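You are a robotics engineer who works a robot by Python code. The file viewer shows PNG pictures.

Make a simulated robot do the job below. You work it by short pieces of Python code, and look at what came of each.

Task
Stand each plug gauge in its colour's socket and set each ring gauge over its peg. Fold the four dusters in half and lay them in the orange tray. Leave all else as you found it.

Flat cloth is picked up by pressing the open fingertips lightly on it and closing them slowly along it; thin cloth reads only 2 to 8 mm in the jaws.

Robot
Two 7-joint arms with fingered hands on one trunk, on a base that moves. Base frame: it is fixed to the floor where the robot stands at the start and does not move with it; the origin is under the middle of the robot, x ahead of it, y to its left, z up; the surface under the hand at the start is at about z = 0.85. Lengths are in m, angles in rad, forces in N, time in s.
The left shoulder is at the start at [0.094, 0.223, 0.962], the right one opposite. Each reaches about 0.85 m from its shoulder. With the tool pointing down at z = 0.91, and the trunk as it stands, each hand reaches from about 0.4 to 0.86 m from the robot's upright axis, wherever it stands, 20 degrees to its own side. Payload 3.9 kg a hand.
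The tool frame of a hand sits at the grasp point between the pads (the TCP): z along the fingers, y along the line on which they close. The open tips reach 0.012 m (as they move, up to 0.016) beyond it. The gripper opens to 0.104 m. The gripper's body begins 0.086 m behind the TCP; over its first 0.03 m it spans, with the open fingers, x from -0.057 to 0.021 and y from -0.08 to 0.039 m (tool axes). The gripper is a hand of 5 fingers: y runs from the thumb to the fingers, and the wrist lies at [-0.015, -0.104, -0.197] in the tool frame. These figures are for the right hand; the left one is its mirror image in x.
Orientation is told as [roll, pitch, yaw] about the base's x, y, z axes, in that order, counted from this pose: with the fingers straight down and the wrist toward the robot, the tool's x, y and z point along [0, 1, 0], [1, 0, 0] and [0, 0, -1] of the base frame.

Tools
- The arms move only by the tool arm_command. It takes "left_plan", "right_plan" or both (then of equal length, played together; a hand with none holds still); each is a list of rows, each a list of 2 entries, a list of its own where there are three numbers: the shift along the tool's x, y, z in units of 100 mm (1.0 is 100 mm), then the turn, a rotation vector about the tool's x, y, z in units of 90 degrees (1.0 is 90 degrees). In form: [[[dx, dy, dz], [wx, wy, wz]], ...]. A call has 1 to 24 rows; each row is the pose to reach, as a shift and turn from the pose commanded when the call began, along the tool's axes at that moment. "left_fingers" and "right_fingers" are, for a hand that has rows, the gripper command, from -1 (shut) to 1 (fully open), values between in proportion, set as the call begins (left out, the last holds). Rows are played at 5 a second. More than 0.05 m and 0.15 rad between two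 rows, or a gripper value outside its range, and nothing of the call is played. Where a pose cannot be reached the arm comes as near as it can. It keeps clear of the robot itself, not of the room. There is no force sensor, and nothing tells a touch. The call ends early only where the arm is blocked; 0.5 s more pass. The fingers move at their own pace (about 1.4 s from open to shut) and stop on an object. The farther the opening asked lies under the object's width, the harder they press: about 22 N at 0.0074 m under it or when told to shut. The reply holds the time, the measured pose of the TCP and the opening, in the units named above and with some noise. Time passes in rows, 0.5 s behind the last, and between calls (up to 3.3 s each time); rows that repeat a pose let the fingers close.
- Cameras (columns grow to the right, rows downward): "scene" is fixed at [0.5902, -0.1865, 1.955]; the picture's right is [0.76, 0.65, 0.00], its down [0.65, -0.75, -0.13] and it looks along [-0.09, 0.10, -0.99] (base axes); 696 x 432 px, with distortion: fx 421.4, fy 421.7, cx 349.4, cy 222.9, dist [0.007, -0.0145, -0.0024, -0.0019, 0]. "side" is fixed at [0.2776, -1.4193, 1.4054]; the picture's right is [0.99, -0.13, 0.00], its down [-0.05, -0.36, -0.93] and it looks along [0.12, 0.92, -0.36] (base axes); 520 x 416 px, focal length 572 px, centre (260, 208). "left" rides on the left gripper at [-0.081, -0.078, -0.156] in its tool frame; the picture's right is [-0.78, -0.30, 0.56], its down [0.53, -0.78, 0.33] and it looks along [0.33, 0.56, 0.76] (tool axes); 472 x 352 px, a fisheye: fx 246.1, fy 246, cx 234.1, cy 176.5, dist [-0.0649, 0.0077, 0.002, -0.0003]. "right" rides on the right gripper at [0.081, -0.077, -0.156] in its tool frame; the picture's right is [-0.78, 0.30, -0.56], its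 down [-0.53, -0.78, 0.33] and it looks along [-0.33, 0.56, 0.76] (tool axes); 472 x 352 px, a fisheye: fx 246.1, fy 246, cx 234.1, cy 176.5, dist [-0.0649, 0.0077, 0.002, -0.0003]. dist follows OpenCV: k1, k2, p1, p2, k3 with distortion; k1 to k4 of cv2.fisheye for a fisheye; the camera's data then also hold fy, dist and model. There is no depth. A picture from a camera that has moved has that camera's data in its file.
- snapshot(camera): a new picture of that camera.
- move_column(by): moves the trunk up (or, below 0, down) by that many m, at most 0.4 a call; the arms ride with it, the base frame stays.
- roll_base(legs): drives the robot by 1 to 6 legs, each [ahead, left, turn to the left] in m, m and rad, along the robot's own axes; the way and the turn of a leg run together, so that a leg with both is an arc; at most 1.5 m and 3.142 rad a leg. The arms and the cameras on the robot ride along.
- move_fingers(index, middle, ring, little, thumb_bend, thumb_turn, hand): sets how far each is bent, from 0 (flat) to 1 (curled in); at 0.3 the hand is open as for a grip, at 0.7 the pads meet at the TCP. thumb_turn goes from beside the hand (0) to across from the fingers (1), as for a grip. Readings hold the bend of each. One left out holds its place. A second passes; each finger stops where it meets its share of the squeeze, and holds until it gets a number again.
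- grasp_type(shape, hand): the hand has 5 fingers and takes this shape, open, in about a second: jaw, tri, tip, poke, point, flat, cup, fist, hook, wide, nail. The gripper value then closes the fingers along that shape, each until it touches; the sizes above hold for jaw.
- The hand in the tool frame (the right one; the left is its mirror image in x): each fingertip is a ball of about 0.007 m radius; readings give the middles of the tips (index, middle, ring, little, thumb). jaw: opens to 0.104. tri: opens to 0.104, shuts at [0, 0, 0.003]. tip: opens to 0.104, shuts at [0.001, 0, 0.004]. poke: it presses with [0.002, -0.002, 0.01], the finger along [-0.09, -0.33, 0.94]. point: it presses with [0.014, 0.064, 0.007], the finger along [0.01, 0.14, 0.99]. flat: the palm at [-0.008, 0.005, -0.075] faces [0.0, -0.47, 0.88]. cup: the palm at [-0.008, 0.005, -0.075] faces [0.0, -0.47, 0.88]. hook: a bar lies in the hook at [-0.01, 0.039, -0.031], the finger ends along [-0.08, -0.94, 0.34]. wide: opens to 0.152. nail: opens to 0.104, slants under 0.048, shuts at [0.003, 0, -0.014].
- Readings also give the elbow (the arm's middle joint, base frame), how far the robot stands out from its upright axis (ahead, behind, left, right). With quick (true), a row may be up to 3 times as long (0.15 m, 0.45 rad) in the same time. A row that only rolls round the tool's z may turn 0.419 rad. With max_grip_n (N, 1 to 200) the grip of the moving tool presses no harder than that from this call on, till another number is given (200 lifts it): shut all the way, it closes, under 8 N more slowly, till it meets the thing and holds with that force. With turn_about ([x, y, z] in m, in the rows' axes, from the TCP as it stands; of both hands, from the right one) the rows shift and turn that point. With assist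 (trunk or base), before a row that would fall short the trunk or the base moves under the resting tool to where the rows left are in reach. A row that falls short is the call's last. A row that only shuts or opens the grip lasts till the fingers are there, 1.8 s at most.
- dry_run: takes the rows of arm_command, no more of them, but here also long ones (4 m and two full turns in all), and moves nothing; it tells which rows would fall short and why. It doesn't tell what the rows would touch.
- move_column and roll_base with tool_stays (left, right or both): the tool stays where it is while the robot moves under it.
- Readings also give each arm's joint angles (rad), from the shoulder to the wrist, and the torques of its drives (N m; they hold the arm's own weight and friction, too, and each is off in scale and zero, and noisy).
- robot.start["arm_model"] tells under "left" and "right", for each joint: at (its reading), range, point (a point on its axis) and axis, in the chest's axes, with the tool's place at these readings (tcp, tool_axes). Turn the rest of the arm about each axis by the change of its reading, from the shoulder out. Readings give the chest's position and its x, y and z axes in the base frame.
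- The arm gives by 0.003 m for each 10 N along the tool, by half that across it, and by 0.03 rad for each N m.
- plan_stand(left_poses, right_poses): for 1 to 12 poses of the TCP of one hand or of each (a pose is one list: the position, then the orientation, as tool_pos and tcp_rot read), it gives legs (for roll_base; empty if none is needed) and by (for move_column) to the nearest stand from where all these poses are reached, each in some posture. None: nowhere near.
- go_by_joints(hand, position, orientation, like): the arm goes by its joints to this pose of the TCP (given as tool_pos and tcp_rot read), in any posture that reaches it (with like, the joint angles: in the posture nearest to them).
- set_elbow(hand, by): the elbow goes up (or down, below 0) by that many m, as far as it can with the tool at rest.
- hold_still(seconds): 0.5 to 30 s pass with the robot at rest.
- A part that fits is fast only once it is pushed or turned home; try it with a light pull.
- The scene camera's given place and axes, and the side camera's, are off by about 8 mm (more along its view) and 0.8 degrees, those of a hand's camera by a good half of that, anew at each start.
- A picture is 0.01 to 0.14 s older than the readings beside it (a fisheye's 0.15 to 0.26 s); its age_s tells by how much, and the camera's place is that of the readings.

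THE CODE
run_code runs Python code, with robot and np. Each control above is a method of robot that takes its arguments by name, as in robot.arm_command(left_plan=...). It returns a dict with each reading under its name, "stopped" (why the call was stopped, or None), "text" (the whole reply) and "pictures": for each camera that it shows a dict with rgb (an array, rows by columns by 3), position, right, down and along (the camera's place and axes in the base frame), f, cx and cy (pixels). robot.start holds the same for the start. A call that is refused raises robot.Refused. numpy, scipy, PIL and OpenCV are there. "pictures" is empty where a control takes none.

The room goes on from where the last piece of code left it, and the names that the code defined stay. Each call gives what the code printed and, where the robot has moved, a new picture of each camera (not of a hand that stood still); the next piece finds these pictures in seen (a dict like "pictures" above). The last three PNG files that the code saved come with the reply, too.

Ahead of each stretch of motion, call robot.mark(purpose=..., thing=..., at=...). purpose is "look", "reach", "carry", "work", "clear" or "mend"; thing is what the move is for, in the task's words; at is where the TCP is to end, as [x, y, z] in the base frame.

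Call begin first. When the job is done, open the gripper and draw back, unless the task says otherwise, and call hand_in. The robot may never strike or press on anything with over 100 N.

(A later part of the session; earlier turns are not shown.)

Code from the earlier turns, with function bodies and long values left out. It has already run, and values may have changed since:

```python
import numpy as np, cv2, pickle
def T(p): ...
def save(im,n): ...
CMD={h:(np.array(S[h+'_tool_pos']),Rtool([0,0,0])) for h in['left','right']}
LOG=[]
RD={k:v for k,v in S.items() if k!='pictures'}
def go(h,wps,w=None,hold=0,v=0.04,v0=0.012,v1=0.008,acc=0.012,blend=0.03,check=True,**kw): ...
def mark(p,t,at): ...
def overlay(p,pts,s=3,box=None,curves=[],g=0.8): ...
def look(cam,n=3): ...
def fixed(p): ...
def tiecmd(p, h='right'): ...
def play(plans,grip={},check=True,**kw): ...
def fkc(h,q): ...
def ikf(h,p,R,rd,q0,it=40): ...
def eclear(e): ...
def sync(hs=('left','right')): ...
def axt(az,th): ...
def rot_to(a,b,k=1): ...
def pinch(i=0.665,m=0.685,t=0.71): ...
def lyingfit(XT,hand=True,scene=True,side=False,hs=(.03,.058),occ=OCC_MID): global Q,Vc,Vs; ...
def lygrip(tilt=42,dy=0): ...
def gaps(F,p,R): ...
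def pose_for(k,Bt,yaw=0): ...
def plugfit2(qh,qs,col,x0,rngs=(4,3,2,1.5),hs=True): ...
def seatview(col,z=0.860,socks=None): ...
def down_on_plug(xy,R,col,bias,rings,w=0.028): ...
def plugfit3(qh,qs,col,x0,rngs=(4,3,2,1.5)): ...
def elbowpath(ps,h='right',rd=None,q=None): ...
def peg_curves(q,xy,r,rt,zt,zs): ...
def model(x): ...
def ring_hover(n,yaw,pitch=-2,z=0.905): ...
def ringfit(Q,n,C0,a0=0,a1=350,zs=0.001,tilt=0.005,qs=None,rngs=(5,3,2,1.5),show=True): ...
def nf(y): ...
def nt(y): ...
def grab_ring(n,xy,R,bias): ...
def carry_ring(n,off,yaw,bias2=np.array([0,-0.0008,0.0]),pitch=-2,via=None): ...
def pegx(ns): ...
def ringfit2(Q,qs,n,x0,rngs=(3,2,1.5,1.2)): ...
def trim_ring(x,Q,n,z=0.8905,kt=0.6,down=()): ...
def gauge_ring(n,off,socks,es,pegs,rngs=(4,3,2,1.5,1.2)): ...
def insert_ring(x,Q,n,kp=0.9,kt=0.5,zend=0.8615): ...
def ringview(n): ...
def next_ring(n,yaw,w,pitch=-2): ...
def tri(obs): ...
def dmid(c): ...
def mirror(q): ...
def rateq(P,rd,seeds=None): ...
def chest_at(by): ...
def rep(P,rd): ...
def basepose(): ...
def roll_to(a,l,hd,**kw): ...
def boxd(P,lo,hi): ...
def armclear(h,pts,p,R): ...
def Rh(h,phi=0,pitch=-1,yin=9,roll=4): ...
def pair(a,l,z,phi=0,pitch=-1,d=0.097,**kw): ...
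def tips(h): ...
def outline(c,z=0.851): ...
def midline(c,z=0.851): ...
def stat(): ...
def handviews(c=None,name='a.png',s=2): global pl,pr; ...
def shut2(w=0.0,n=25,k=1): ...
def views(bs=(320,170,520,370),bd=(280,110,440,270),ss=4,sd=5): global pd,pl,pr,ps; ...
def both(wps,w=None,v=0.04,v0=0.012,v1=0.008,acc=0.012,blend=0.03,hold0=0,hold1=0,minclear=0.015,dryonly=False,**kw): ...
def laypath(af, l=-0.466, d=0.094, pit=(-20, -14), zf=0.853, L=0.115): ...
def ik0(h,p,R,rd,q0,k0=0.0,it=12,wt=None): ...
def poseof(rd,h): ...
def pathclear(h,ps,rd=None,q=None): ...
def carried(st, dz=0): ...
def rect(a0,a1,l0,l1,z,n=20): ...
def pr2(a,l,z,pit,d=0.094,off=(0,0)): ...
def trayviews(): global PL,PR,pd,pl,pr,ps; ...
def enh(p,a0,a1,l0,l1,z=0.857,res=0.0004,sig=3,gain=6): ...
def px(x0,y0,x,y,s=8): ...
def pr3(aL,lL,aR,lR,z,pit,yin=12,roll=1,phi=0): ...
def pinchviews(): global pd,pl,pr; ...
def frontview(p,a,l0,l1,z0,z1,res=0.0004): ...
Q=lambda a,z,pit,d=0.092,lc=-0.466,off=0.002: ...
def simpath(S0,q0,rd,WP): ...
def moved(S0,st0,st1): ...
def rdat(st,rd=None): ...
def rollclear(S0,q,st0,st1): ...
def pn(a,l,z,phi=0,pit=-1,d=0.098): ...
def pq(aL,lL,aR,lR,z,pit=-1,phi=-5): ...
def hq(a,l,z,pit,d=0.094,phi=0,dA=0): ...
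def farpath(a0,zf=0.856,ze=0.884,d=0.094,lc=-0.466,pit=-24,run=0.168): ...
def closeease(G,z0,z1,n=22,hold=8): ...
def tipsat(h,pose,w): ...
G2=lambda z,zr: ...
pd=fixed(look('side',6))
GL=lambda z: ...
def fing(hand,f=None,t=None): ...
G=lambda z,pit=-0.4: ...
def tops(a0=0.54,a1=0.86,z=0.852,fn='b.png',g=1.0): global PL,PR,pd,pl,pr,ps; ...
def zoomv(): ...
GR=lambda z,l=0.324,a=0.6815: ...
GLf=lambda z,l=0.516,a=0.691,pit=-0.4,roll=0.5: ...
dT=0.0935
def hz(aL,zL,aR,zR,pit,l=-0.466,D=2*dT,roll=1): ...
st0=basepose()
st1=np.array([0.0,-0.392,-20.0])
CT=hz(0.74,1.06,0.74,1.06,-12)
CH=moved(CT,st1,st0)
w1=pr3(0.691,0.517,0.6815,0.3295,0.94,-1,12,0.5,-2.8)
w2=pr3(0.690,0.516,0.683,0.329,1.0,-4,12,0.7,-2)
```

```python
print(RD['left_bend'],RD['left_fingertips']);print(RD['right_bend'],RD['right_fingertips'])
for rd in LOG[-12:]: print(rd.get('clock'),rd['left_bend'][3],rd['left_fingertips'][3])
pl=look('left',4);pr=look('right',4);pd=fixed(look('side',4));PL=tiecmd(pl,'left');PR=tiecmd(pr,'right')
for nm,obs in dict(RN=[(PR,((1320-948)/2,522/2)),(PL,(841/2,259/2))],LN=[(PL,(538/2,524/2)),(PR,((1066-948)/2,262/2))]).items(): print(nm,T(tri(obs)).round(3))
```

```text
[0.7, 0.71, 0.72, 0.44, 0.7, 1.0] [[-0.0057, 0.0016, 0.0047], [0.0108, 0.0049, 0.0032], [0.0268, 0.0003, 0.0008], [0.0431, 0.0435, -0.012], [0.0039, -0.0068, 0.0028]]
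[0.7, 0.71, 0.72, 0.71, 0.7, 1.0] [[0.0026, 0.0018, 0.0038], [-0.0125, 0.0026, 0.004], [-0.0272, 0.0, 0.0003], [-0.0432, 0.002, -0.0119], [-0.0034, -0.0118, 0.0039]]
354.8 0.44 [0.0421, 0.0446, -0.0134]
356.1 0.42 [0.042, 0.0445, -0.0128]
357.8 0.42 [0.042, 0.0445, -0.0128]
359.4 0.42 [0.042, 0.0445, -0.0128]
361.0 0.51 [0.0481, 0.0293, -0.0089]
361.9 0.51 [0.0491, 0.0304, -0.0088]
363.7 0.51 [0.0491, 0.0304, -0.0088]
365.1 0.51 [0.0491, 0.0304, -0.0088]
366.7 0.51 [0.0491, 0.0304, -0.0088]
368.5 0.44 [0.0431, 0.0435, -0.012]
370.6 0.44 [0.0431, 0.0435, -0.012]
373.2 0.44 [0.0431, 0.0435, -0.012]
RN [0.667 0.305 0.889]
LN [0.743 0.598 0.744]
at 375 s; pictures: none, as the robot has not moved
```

```python
dT=0.0945
CT=hz(0.735,1.055,0.735,1.055,-12,D=2*dT);CH=moved(CT,st1,st0)
q0={h:np.array(RD[h+'_joint angles']) for h in CH}
q1=simpath(CMD,q0,RD,[CH]);rollclear(CH,q1,st0,st1)
mark('carry','tan duster',hz(0.683,0.89,0.683,0.89,-16)['right'][0])
both([CH],v=0.02,v0=0.008,v1=0.008,acc=0.005)
roll_to(*st1)
stat();trayviews()
```

```text
left c0.147 wall 10 e0.000 m0.43 [ 1.99  0.21 -1.54  0.94  1.23 -1.1   0.64] elbow [0.264 0.552 1.155]
   right c0.094 wall 10 e0.000 m0.65 [ 1.89  0.38 -1.33  0.97  1.22 -1.12  0.36] elbow [ 0.439 -0.021  1.126]
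   roll left (np.float64(0.112), 'wall', 10)
   roll right (np.float64(0.09), 'wall', 10)
left clear 0.146 ('wall', 10) ik err 0.0 margin 0.39
right clear 0.094 ('wall', 10) ik err 0.0 margin 0.64
left n 9 pos [0.7849 0.2275 1.0566] err mm [ 0.1 -0.1  1.6] rot err [ 0.03  0.1  -0.09] w 0.0 elbow [0.262 0.553 1.162]
right n 9 pos [0.7935 0.0382 1.0562] err mm [ 0.3 -0.6  1.2] rot err [0.27 0.24 0.03] w 0.0 elbow [ 0.438 -0.024  1.125]
leg [-0.072 -0.572 -0.35 ] None now [  0.004  -0.395 -19.251] t 381.3
left meas [ 0.7408 -0.3644  1.0551] cmd [ 0.7393 -0.3651  1.0548] w 0.0 tau [22.61, 1.0, 4.51, -1.55, -0.62, 0.57, -0.23] 
   tips y [ 0.0016  0.006   0.0003 -0.0055] z [0.0047 0.0039 0.0008 0.0024] tipz [1.0507 1.0528 1.0551 1.0517] roterr [0. 0. 0.]
right meas [ 0.7411 -0.5525  1.057 ] cmd [ 0.7411 -0.5523  1.0551] w 0.0 tau [19.62, 1.59, 5.5, -0.16, -0.54, 0.74, -0.06] 
   tips y [ 0.0018  0.0026  0.     -0.0118] z [0.0038 0.004  0.0003 0.0039] tipz [1.0536 1.0539 1.0573 1.0509] roterr [0. 0. 0.]
at 382 s; pictures: scene, right, left, side, a.png, b.png, c.png
```

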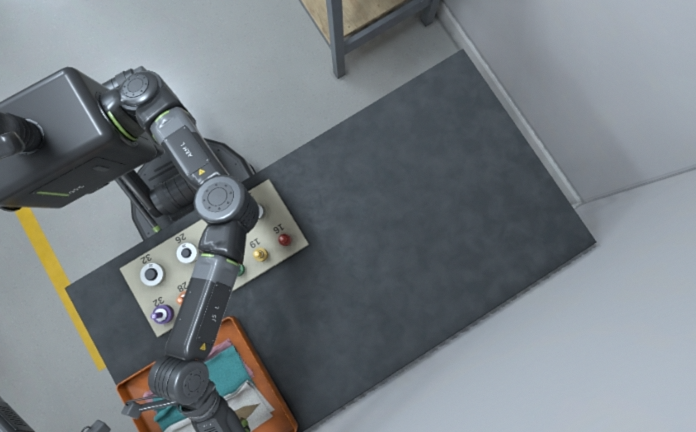

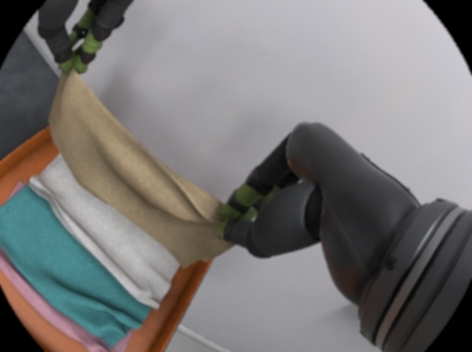

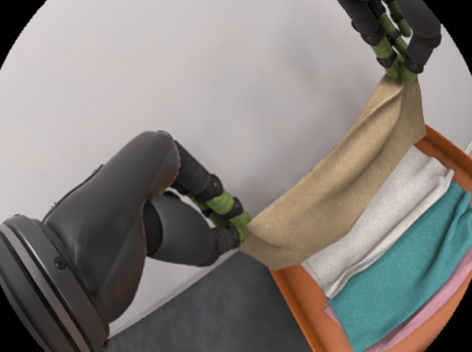

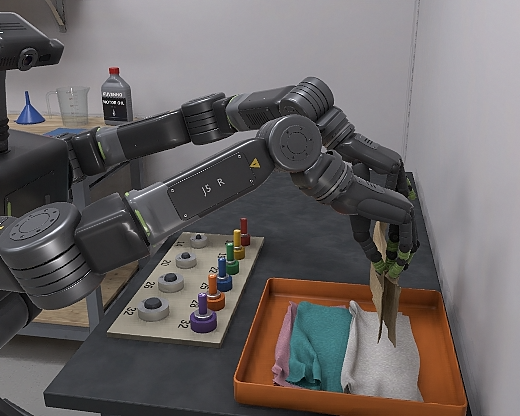

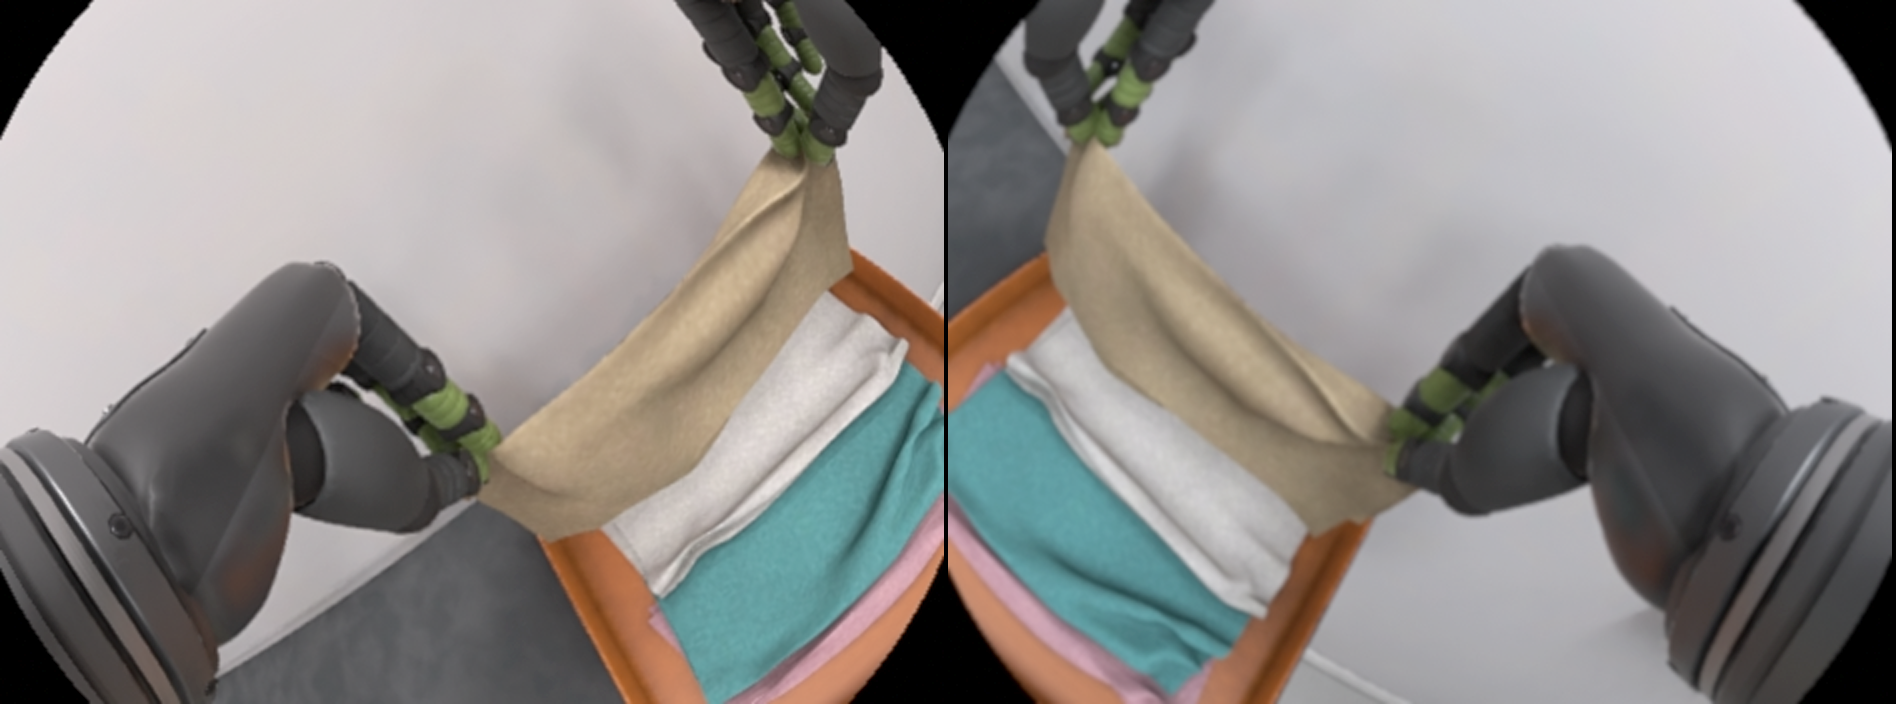

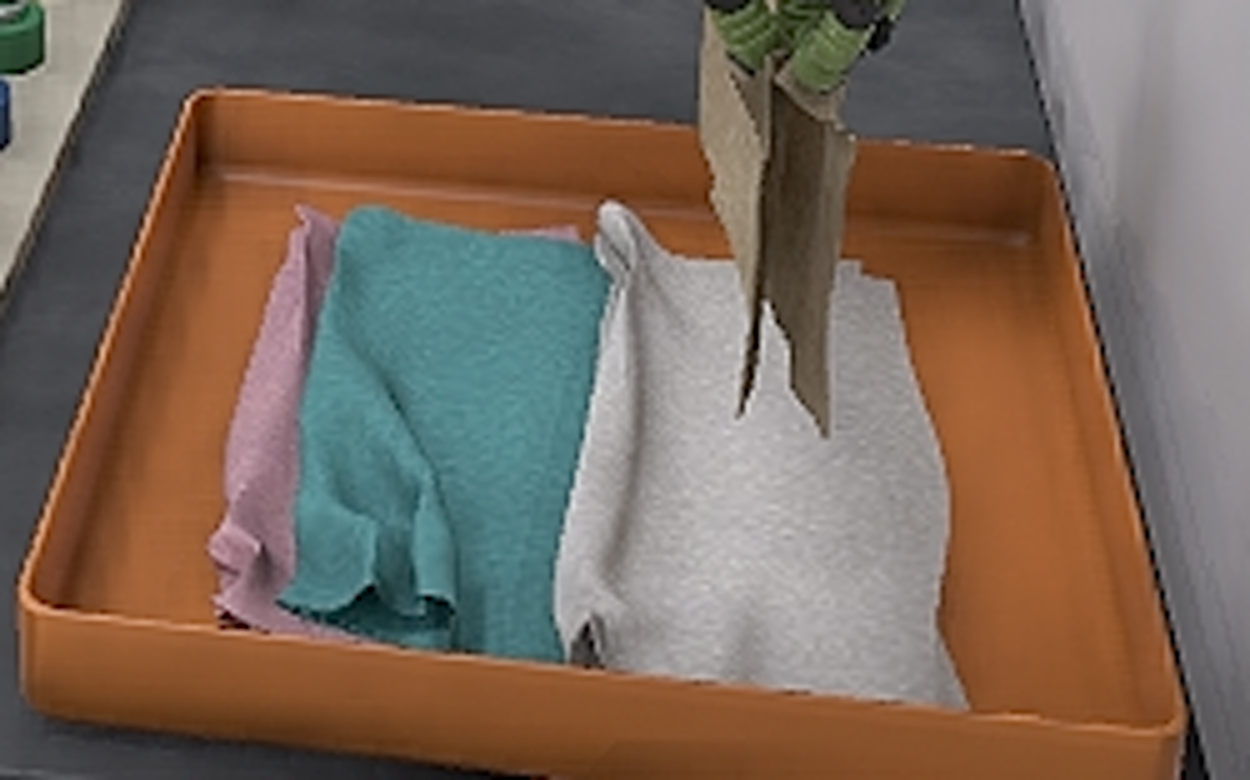

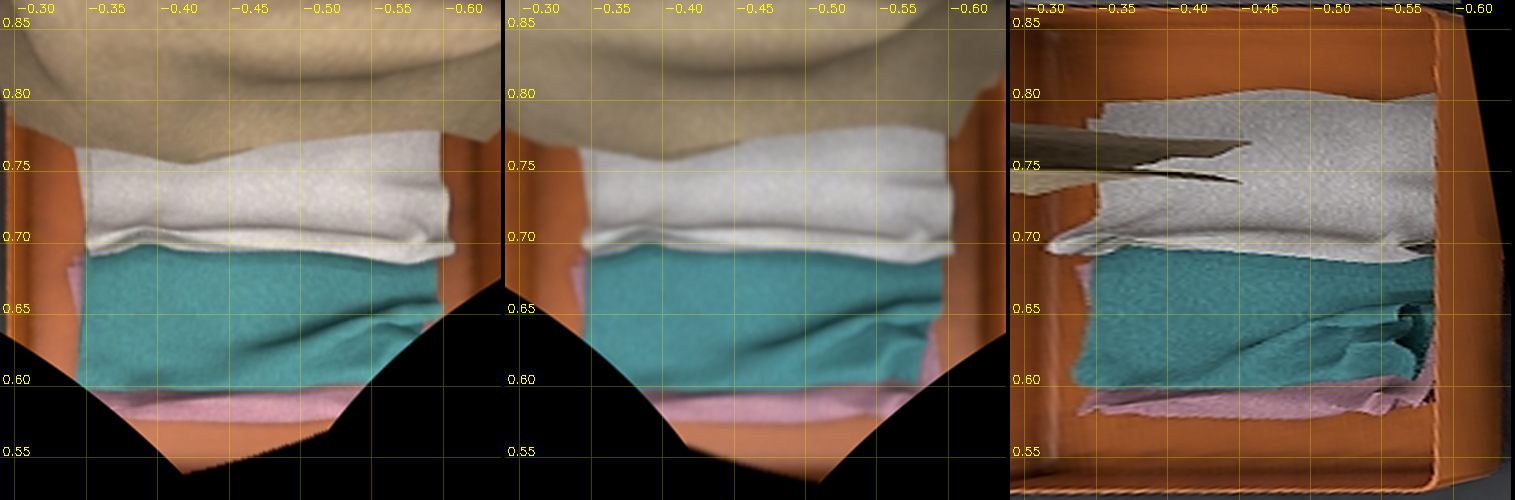

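```python
for nm,obs in dict(RN=[(PR,((1310-948)/2,538/2)),(PL,(851/2,269/2)),(pd,(377.6,343.4))],LN=[(PL,(550/2,541/2)),(PR,((1046-948)/2,242/2))],M=[(PL,(697/2,467/2)),(PR,((1108-948)/2,368/2))]).items(): print(nm,T(tri(obs)).round(3))
lt=-0.468
p1=[hz(0.795,1.025,0.795,1.02,-18,lt,0.190),hz(0.812,0.992,0.815,0.985,-21,lt,0.190),hz(0.808,0.972,0.811,0.965,-21,lt,0.190),hz(0.768,0.952,0.770,0.947,-20,lt,0.190)]
p,R=p1[1]['left'];print(T(np.array(RD['left_fingertips'][3])@R.T+p).round(3))
both(p1,v=0.016,v0=0.008,v1=0.008,acc=0.004,blend=0.015,dryonly=True)
```

```text
RN [ 0.734 -0.578  0.939]
LN [ 0.743 -0.333  0.939]
M [ 0.724 -0.426  0.933]
[ 0.856 -0.34   1.021]
left clear 0.05 ('wall', 10) ik err 0.0 margin 0.48
right clear 0.047 ('wall', 10) ik err 0.0 margin 0.69
every row is in reach
left fingertips at the last pose, as now bent (base frame): [[0.621, -0.593, 0.95], [0.632, -0.581, 0.952], [0.634, -0.563, 0.954], [0.673, -0.568, 0.981], [0.618, -0.582, 0.949]]
right fingertips at the last pose, as now bent (base frame): [[0.568, -0.767, 0.945], [0.568, -0.781, 0.946], [0.562, -0.795, 0.95], [0.559, -0.81, 0.963], [0.556, -0.771, 0.941]]
at 382 s; pictures: scene, side
```

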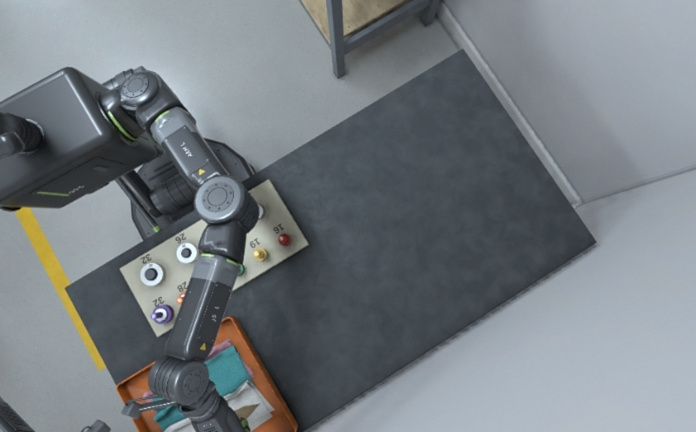

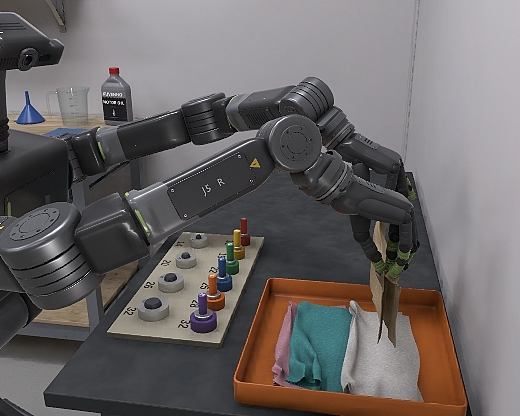

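```python
lt=-0.47
p1=[hz(0.79,1.022,0.792,1.022,-18,lt,0.190),hz(0.807,0.988,0.812,0.988,-21,lt,0.190),hz(0.804,0.966,0.809,0.966,-21,lt,0.190),hz(0.762,0.948,0.765,0.948,-20,lt,0.190)]
both(p1,v=0.016,v0=0.008,v1=0.008,acc=0.004,blend=0.015)
stat();trayviews()
```

```text
left clear 0.055 ('wall', 10) ik err 0.0 margin 0.5
right clear 0.05 ('wall', 10) ik err 0.0 margin 0.7
left n 13 pos [ 0.6136 -0.5875  0.9496] err mm [-0.4 -0.7  1.6] rot err [-0.2  -0.34  0.22] w 0.0 elbow [ 0.384 -0.121  1.099]
right n 13 pos [ 0.5586 -0.7694  0.9488] err mm [-1.1 -0.5  0.8] rot err [ 0.16 -0.12  0.17] w 0.0 elbow [ 0.346 -0.761  1.058]
left meas [ 0.7619 -0.3758  0.9496] cmd [ 0.762 -0.375  0.948] w 0.0 tau [22.1, 1.65, 5.61, -2.21, -0.55, 0.33, -0.34] 
   tips y [ 0.0016  0.006   0.0003 -0.0055] z [0.0047 0.0039 0.0008 0.0024] tipz [0.9454 0.9486 0.9504 0.9457] roterr [-0.09 -0.38  0.22]
right meas [ 0.7641 -0.5658  0.9488] cmd [ 0.765 -0.565  0.948] w 0.0 tau [20.72, 1.06, 6.19, -0.55, -0.66, 0.56, -0.07] 
   tips y [ 0.0018  0.0026  0.     -0.0114] z [0.0038 0.004  0.0003 0.0043] tipz [0.9457 0.9466 0.9499 0.941 ] roterr [ 0.19 -0.07  0.17]
at 385 s; pictures: scene, right, left, side, a.png, b.png, c.png
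```

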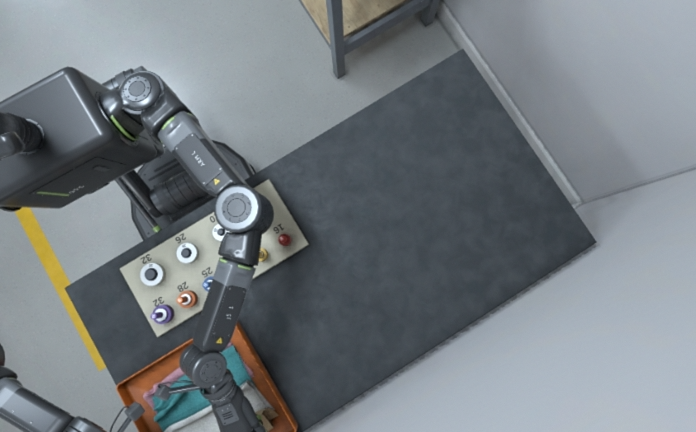

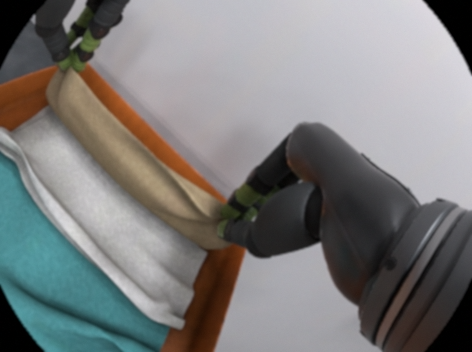

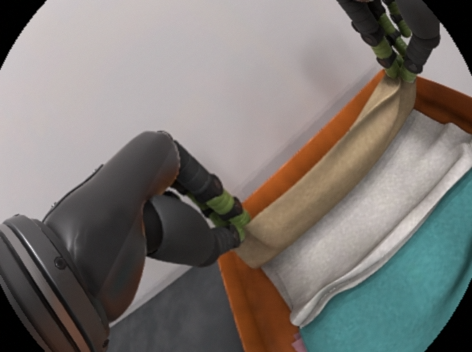

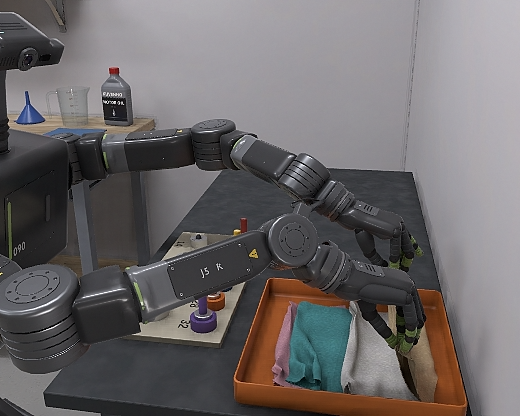

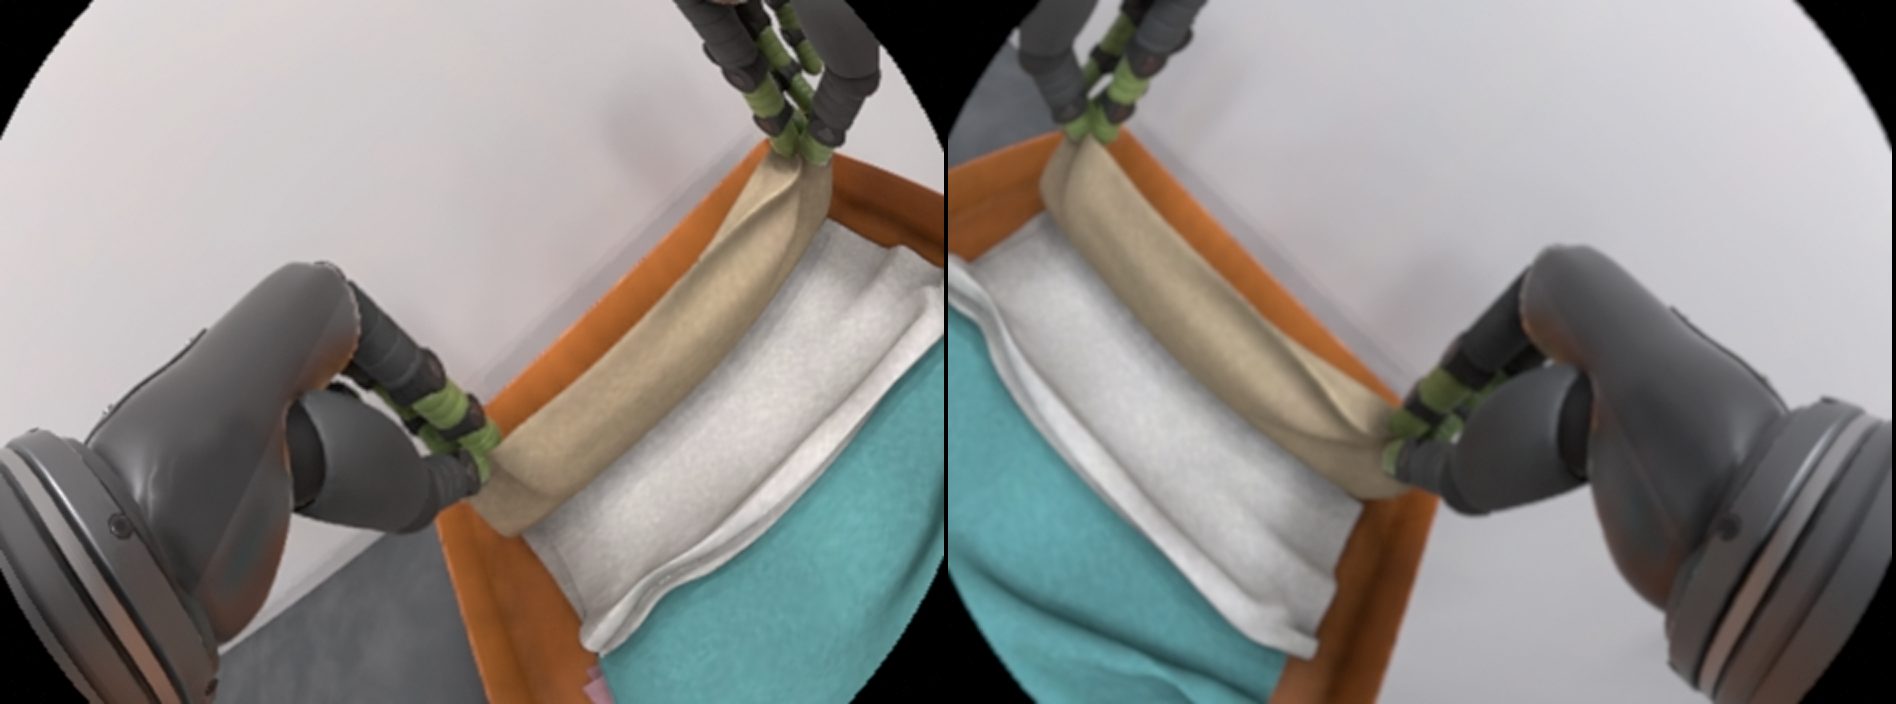

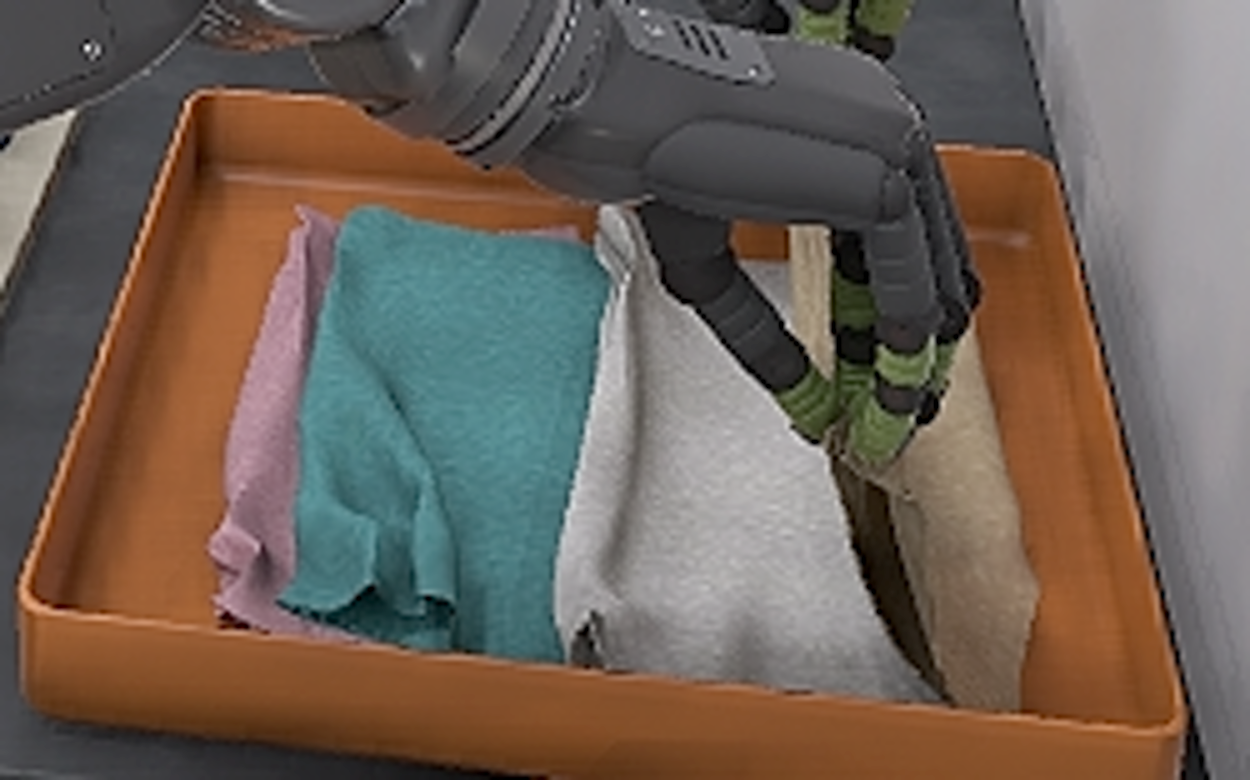

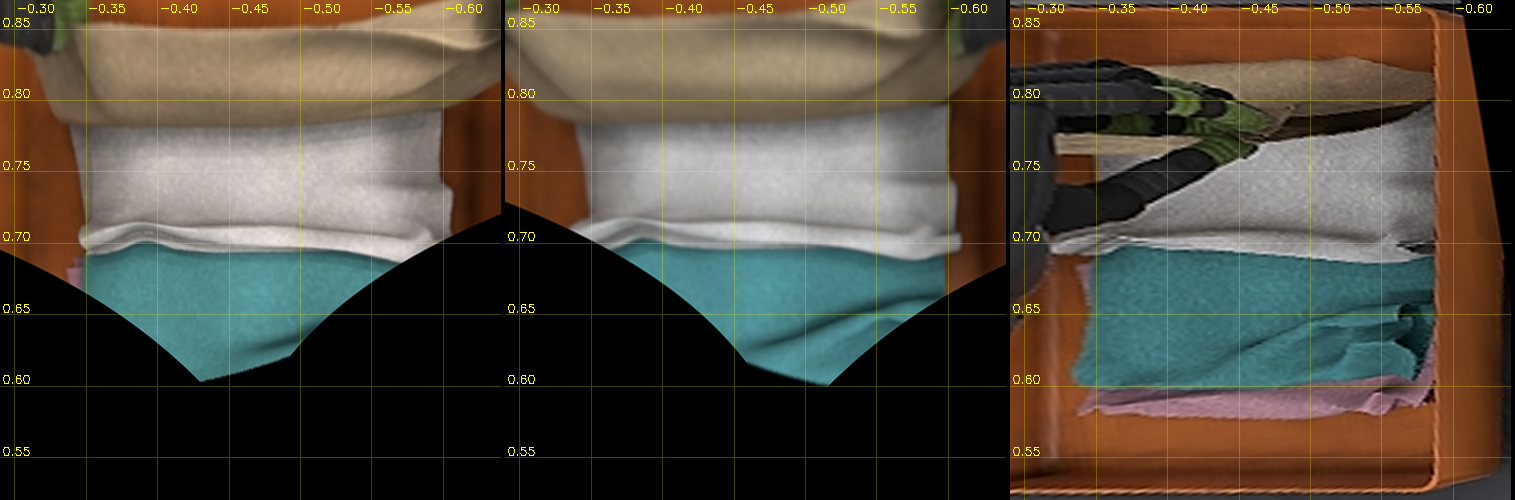

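```python
p2=[hz(0.722,0.930,0.722,0.930,-18,lt,0.190),hz(0.69,0.908,0.688,0.908,-16,lt,0.190),hz(0.676,0.893,0.674,0.894,-15,lt,0.190)]
both(p2,v=0.014,v0=0.008,v1=0.005,acc=0.004,blend=0.015)
stat();trayviews()
```

```text
left clear 0.088 ('table', 9) ik err 0.0 margin 0.67
right clear 0.089 ('table', 9) ik err 0.0 margin 0.89
left n 10 pos [ 0.5328 -0.561   0.8941] err mm [ 0.9 -0.1  1.1] rot err [ 0.06 -0.1  -0.09] w 0.0 elbow [ 0.377 -0.073  1.083]
right n 10 pos [ 0.4718 -0.7427  0.8939] err mm [-1.1 -1.2 -0.1] rot err [-0.13 -0.34  0.14] w 0.0 elbow [ 0.309 -0.82   1.036]
left meas [ 0.6768 -0.3748  0.8941] cmd [ 0.676 -0.375  0.893] w 0.0 tau [20.65, 1.31, 6.23, -1.77, -0.58, 0.09, -0.37] 
   tips y [ 0.0016  0.006   0.0003 -0.0055] z [0.0047 0.0039 0.0008 0.0024] tipz [0.8897 0.8923 0.8944 0.8905] roterr [ 0.08 -0.08 -0.09]
right meas [ 0.6733 -0.5665  0.8939] cmd [ 0.674 -0.565  0.894] w 0.0 tau [17.74, 1.79, 7.15, -0.52, -0.83, 0.3, -0.12] 
   tips y [ 0.0018  0.0026  0.     -0.0114] z [0.0038 0.004  0.0003 0.0043] tipz [0.8906 0.8912 0.8947 0.8869] roterr [-0.02 -0.36  0.14]
at 387 s; pictures: scene, right, left, side, a.png, b.png, c.png
```

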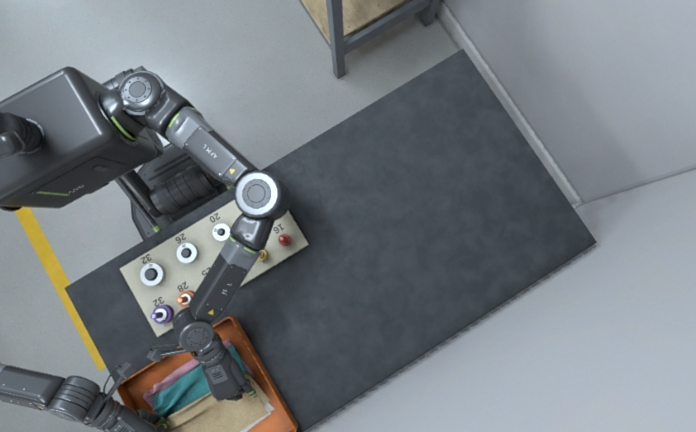

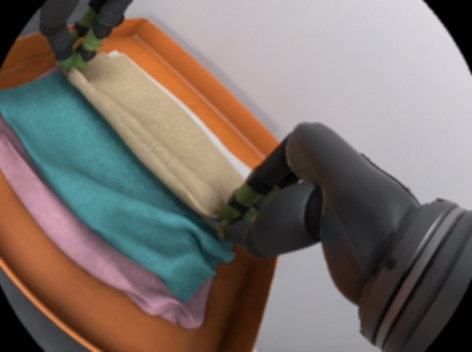

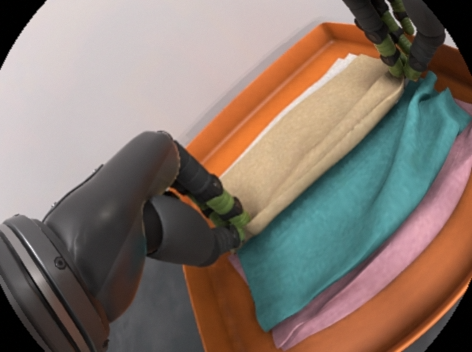

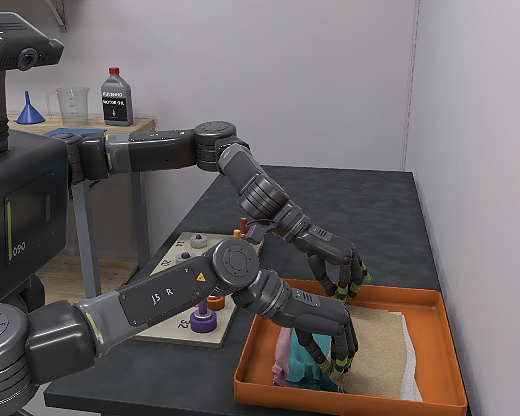

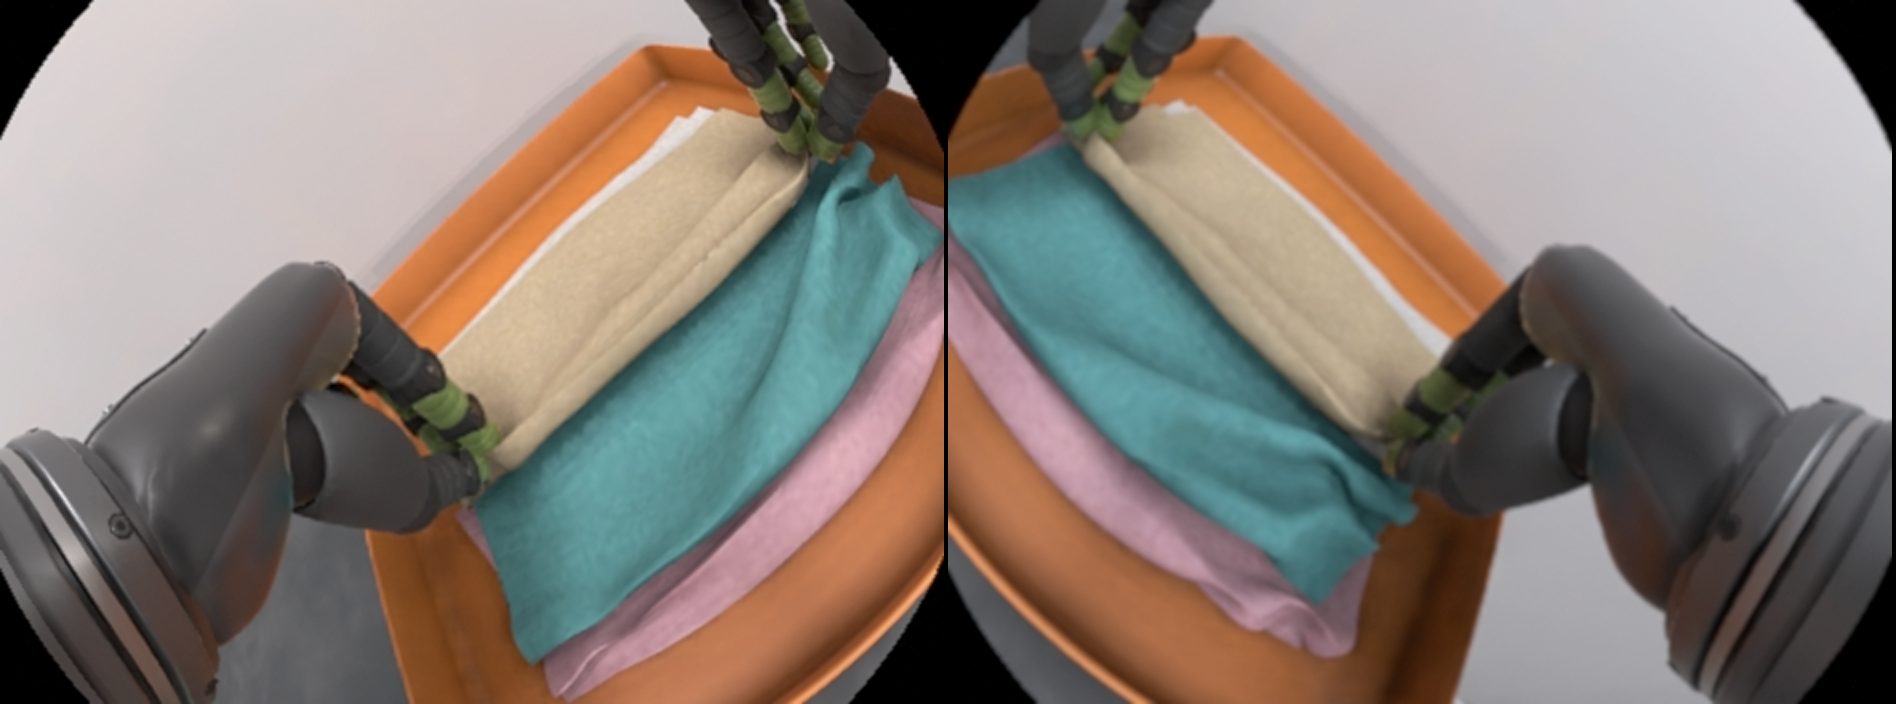

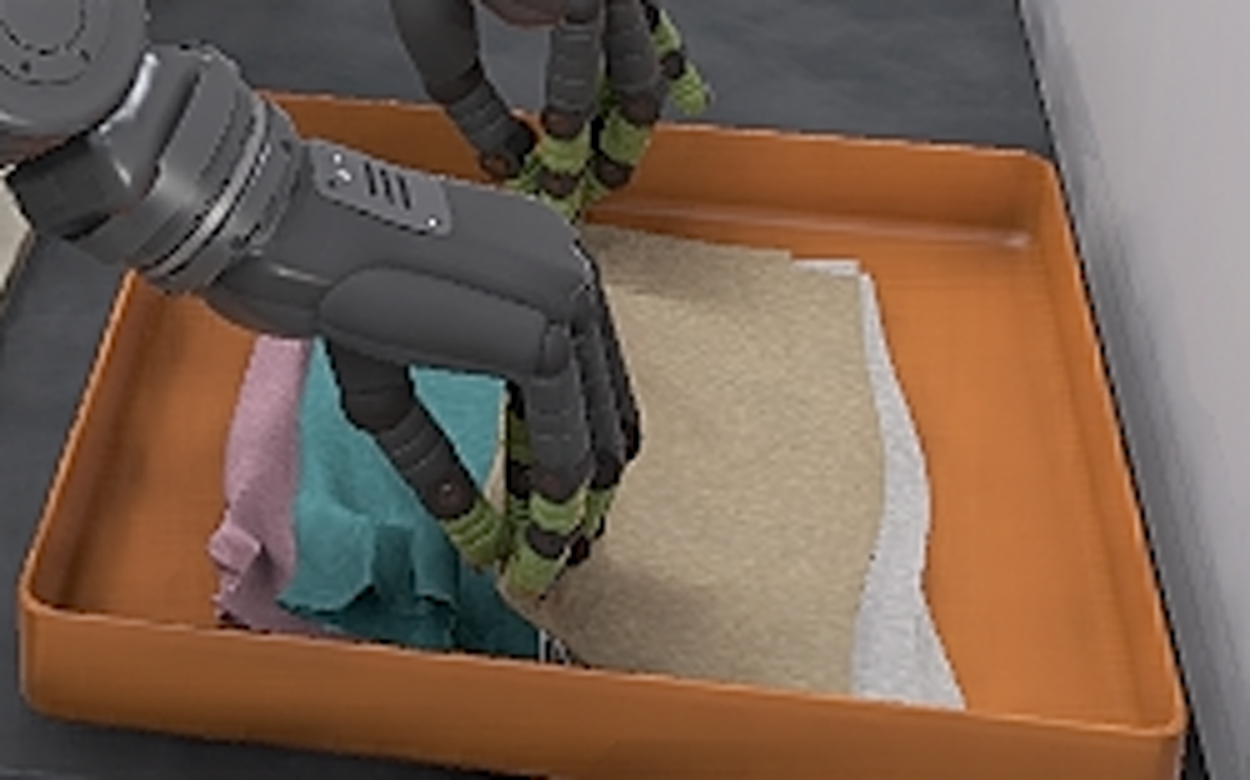

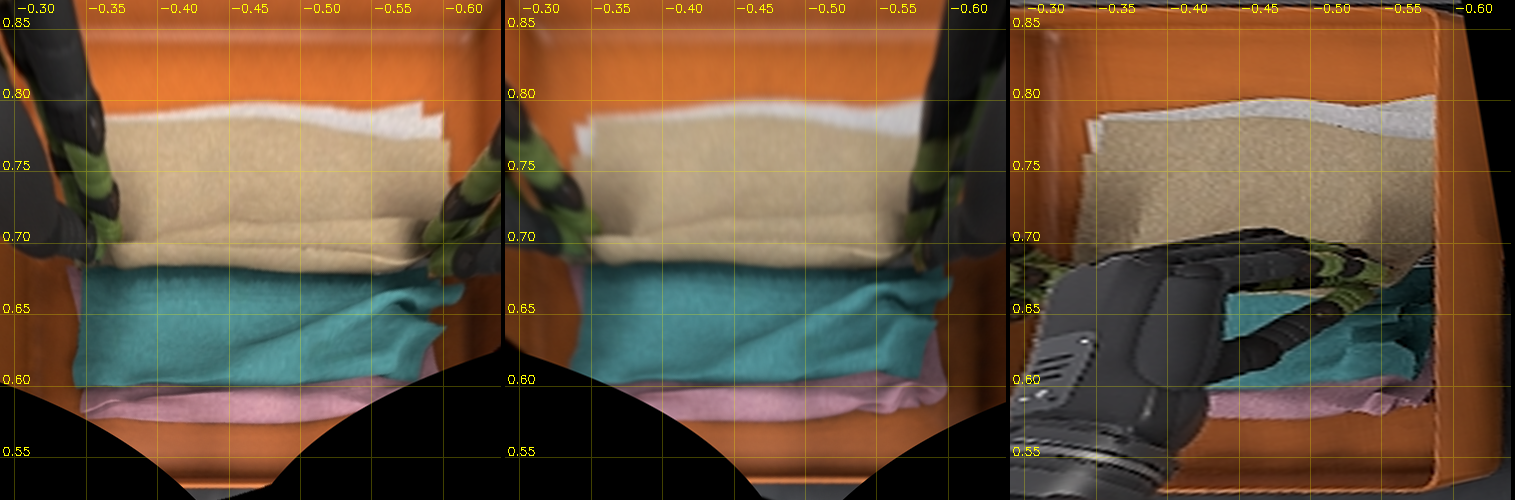

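```python
up=[hz(0.672,0.915,0.671,0.916,-15,lt,0.191),hz(0.64,0.99,0.64,0.99,-8,lt,0.22)]
mark('clear','tan duster',up[-1]['right'][0])
both(up,w=0.05,v=0.02,v0=0.005,v1=0.008,acc=0.005,blend=0.02,hold0=1)
stat();trayviews()
```

```text
left clear 0.088 ('table', 9) ik err 0.0 margin 0.8
right clear 0.089 ('table', 9) ik err 0.0 margin 0.8
left n 9 pos [ 0.5031 -0.5365  0.9896] err mm [ 1.  -0.7 -0.4] rot err [ 0.06 -0.26  0.02] w 0.0498 elbow [ 0.364 -0.058  1.14 ]
right n 9 pos [ 0.4361 -0.7457  0.9902] err mm [ 0.1 -0.1  0.2] rot err [ 0.09 -0.09  0.01] w 0.0505 elbow [ 0.305 -0.827  1.087]
left meas [ 0.6411 -0.3604  0.9896] cmd [ 0.64 -0.36  0.99] w 0.0498 tau [20.5, -0.43, 6.42, -1.34, -0.5, 0.54, -0.19] 
   tips y [ 0.0321  0.0322  0.0322 -0.0332] z [0.0042 0.0041 0.0001 0.0034] tipz [0.9898 0.9902 0.9944 0.9816] roterr [ 0.14 -0.23  0.02]
right meas [ 0.6402 -0.58    0.9902] cmd [ 0.64 -0.58  0.99] w 0.0505 tau [17.67, -0.15, 6.91, -0.19, -0.55, 0.63, -0.01] 
   tips y [ 0.0317  0.0323  0.0313 -0.0326] z [0.0034 0.0043 0.0008 0.0018] tipz [0.9911 0.9905 0.994  0.9839] roterr [ 0.11 -0.06  0.01]
at 391 s; pictures: scene, right, left, side, a.png, b.png, c.png
```

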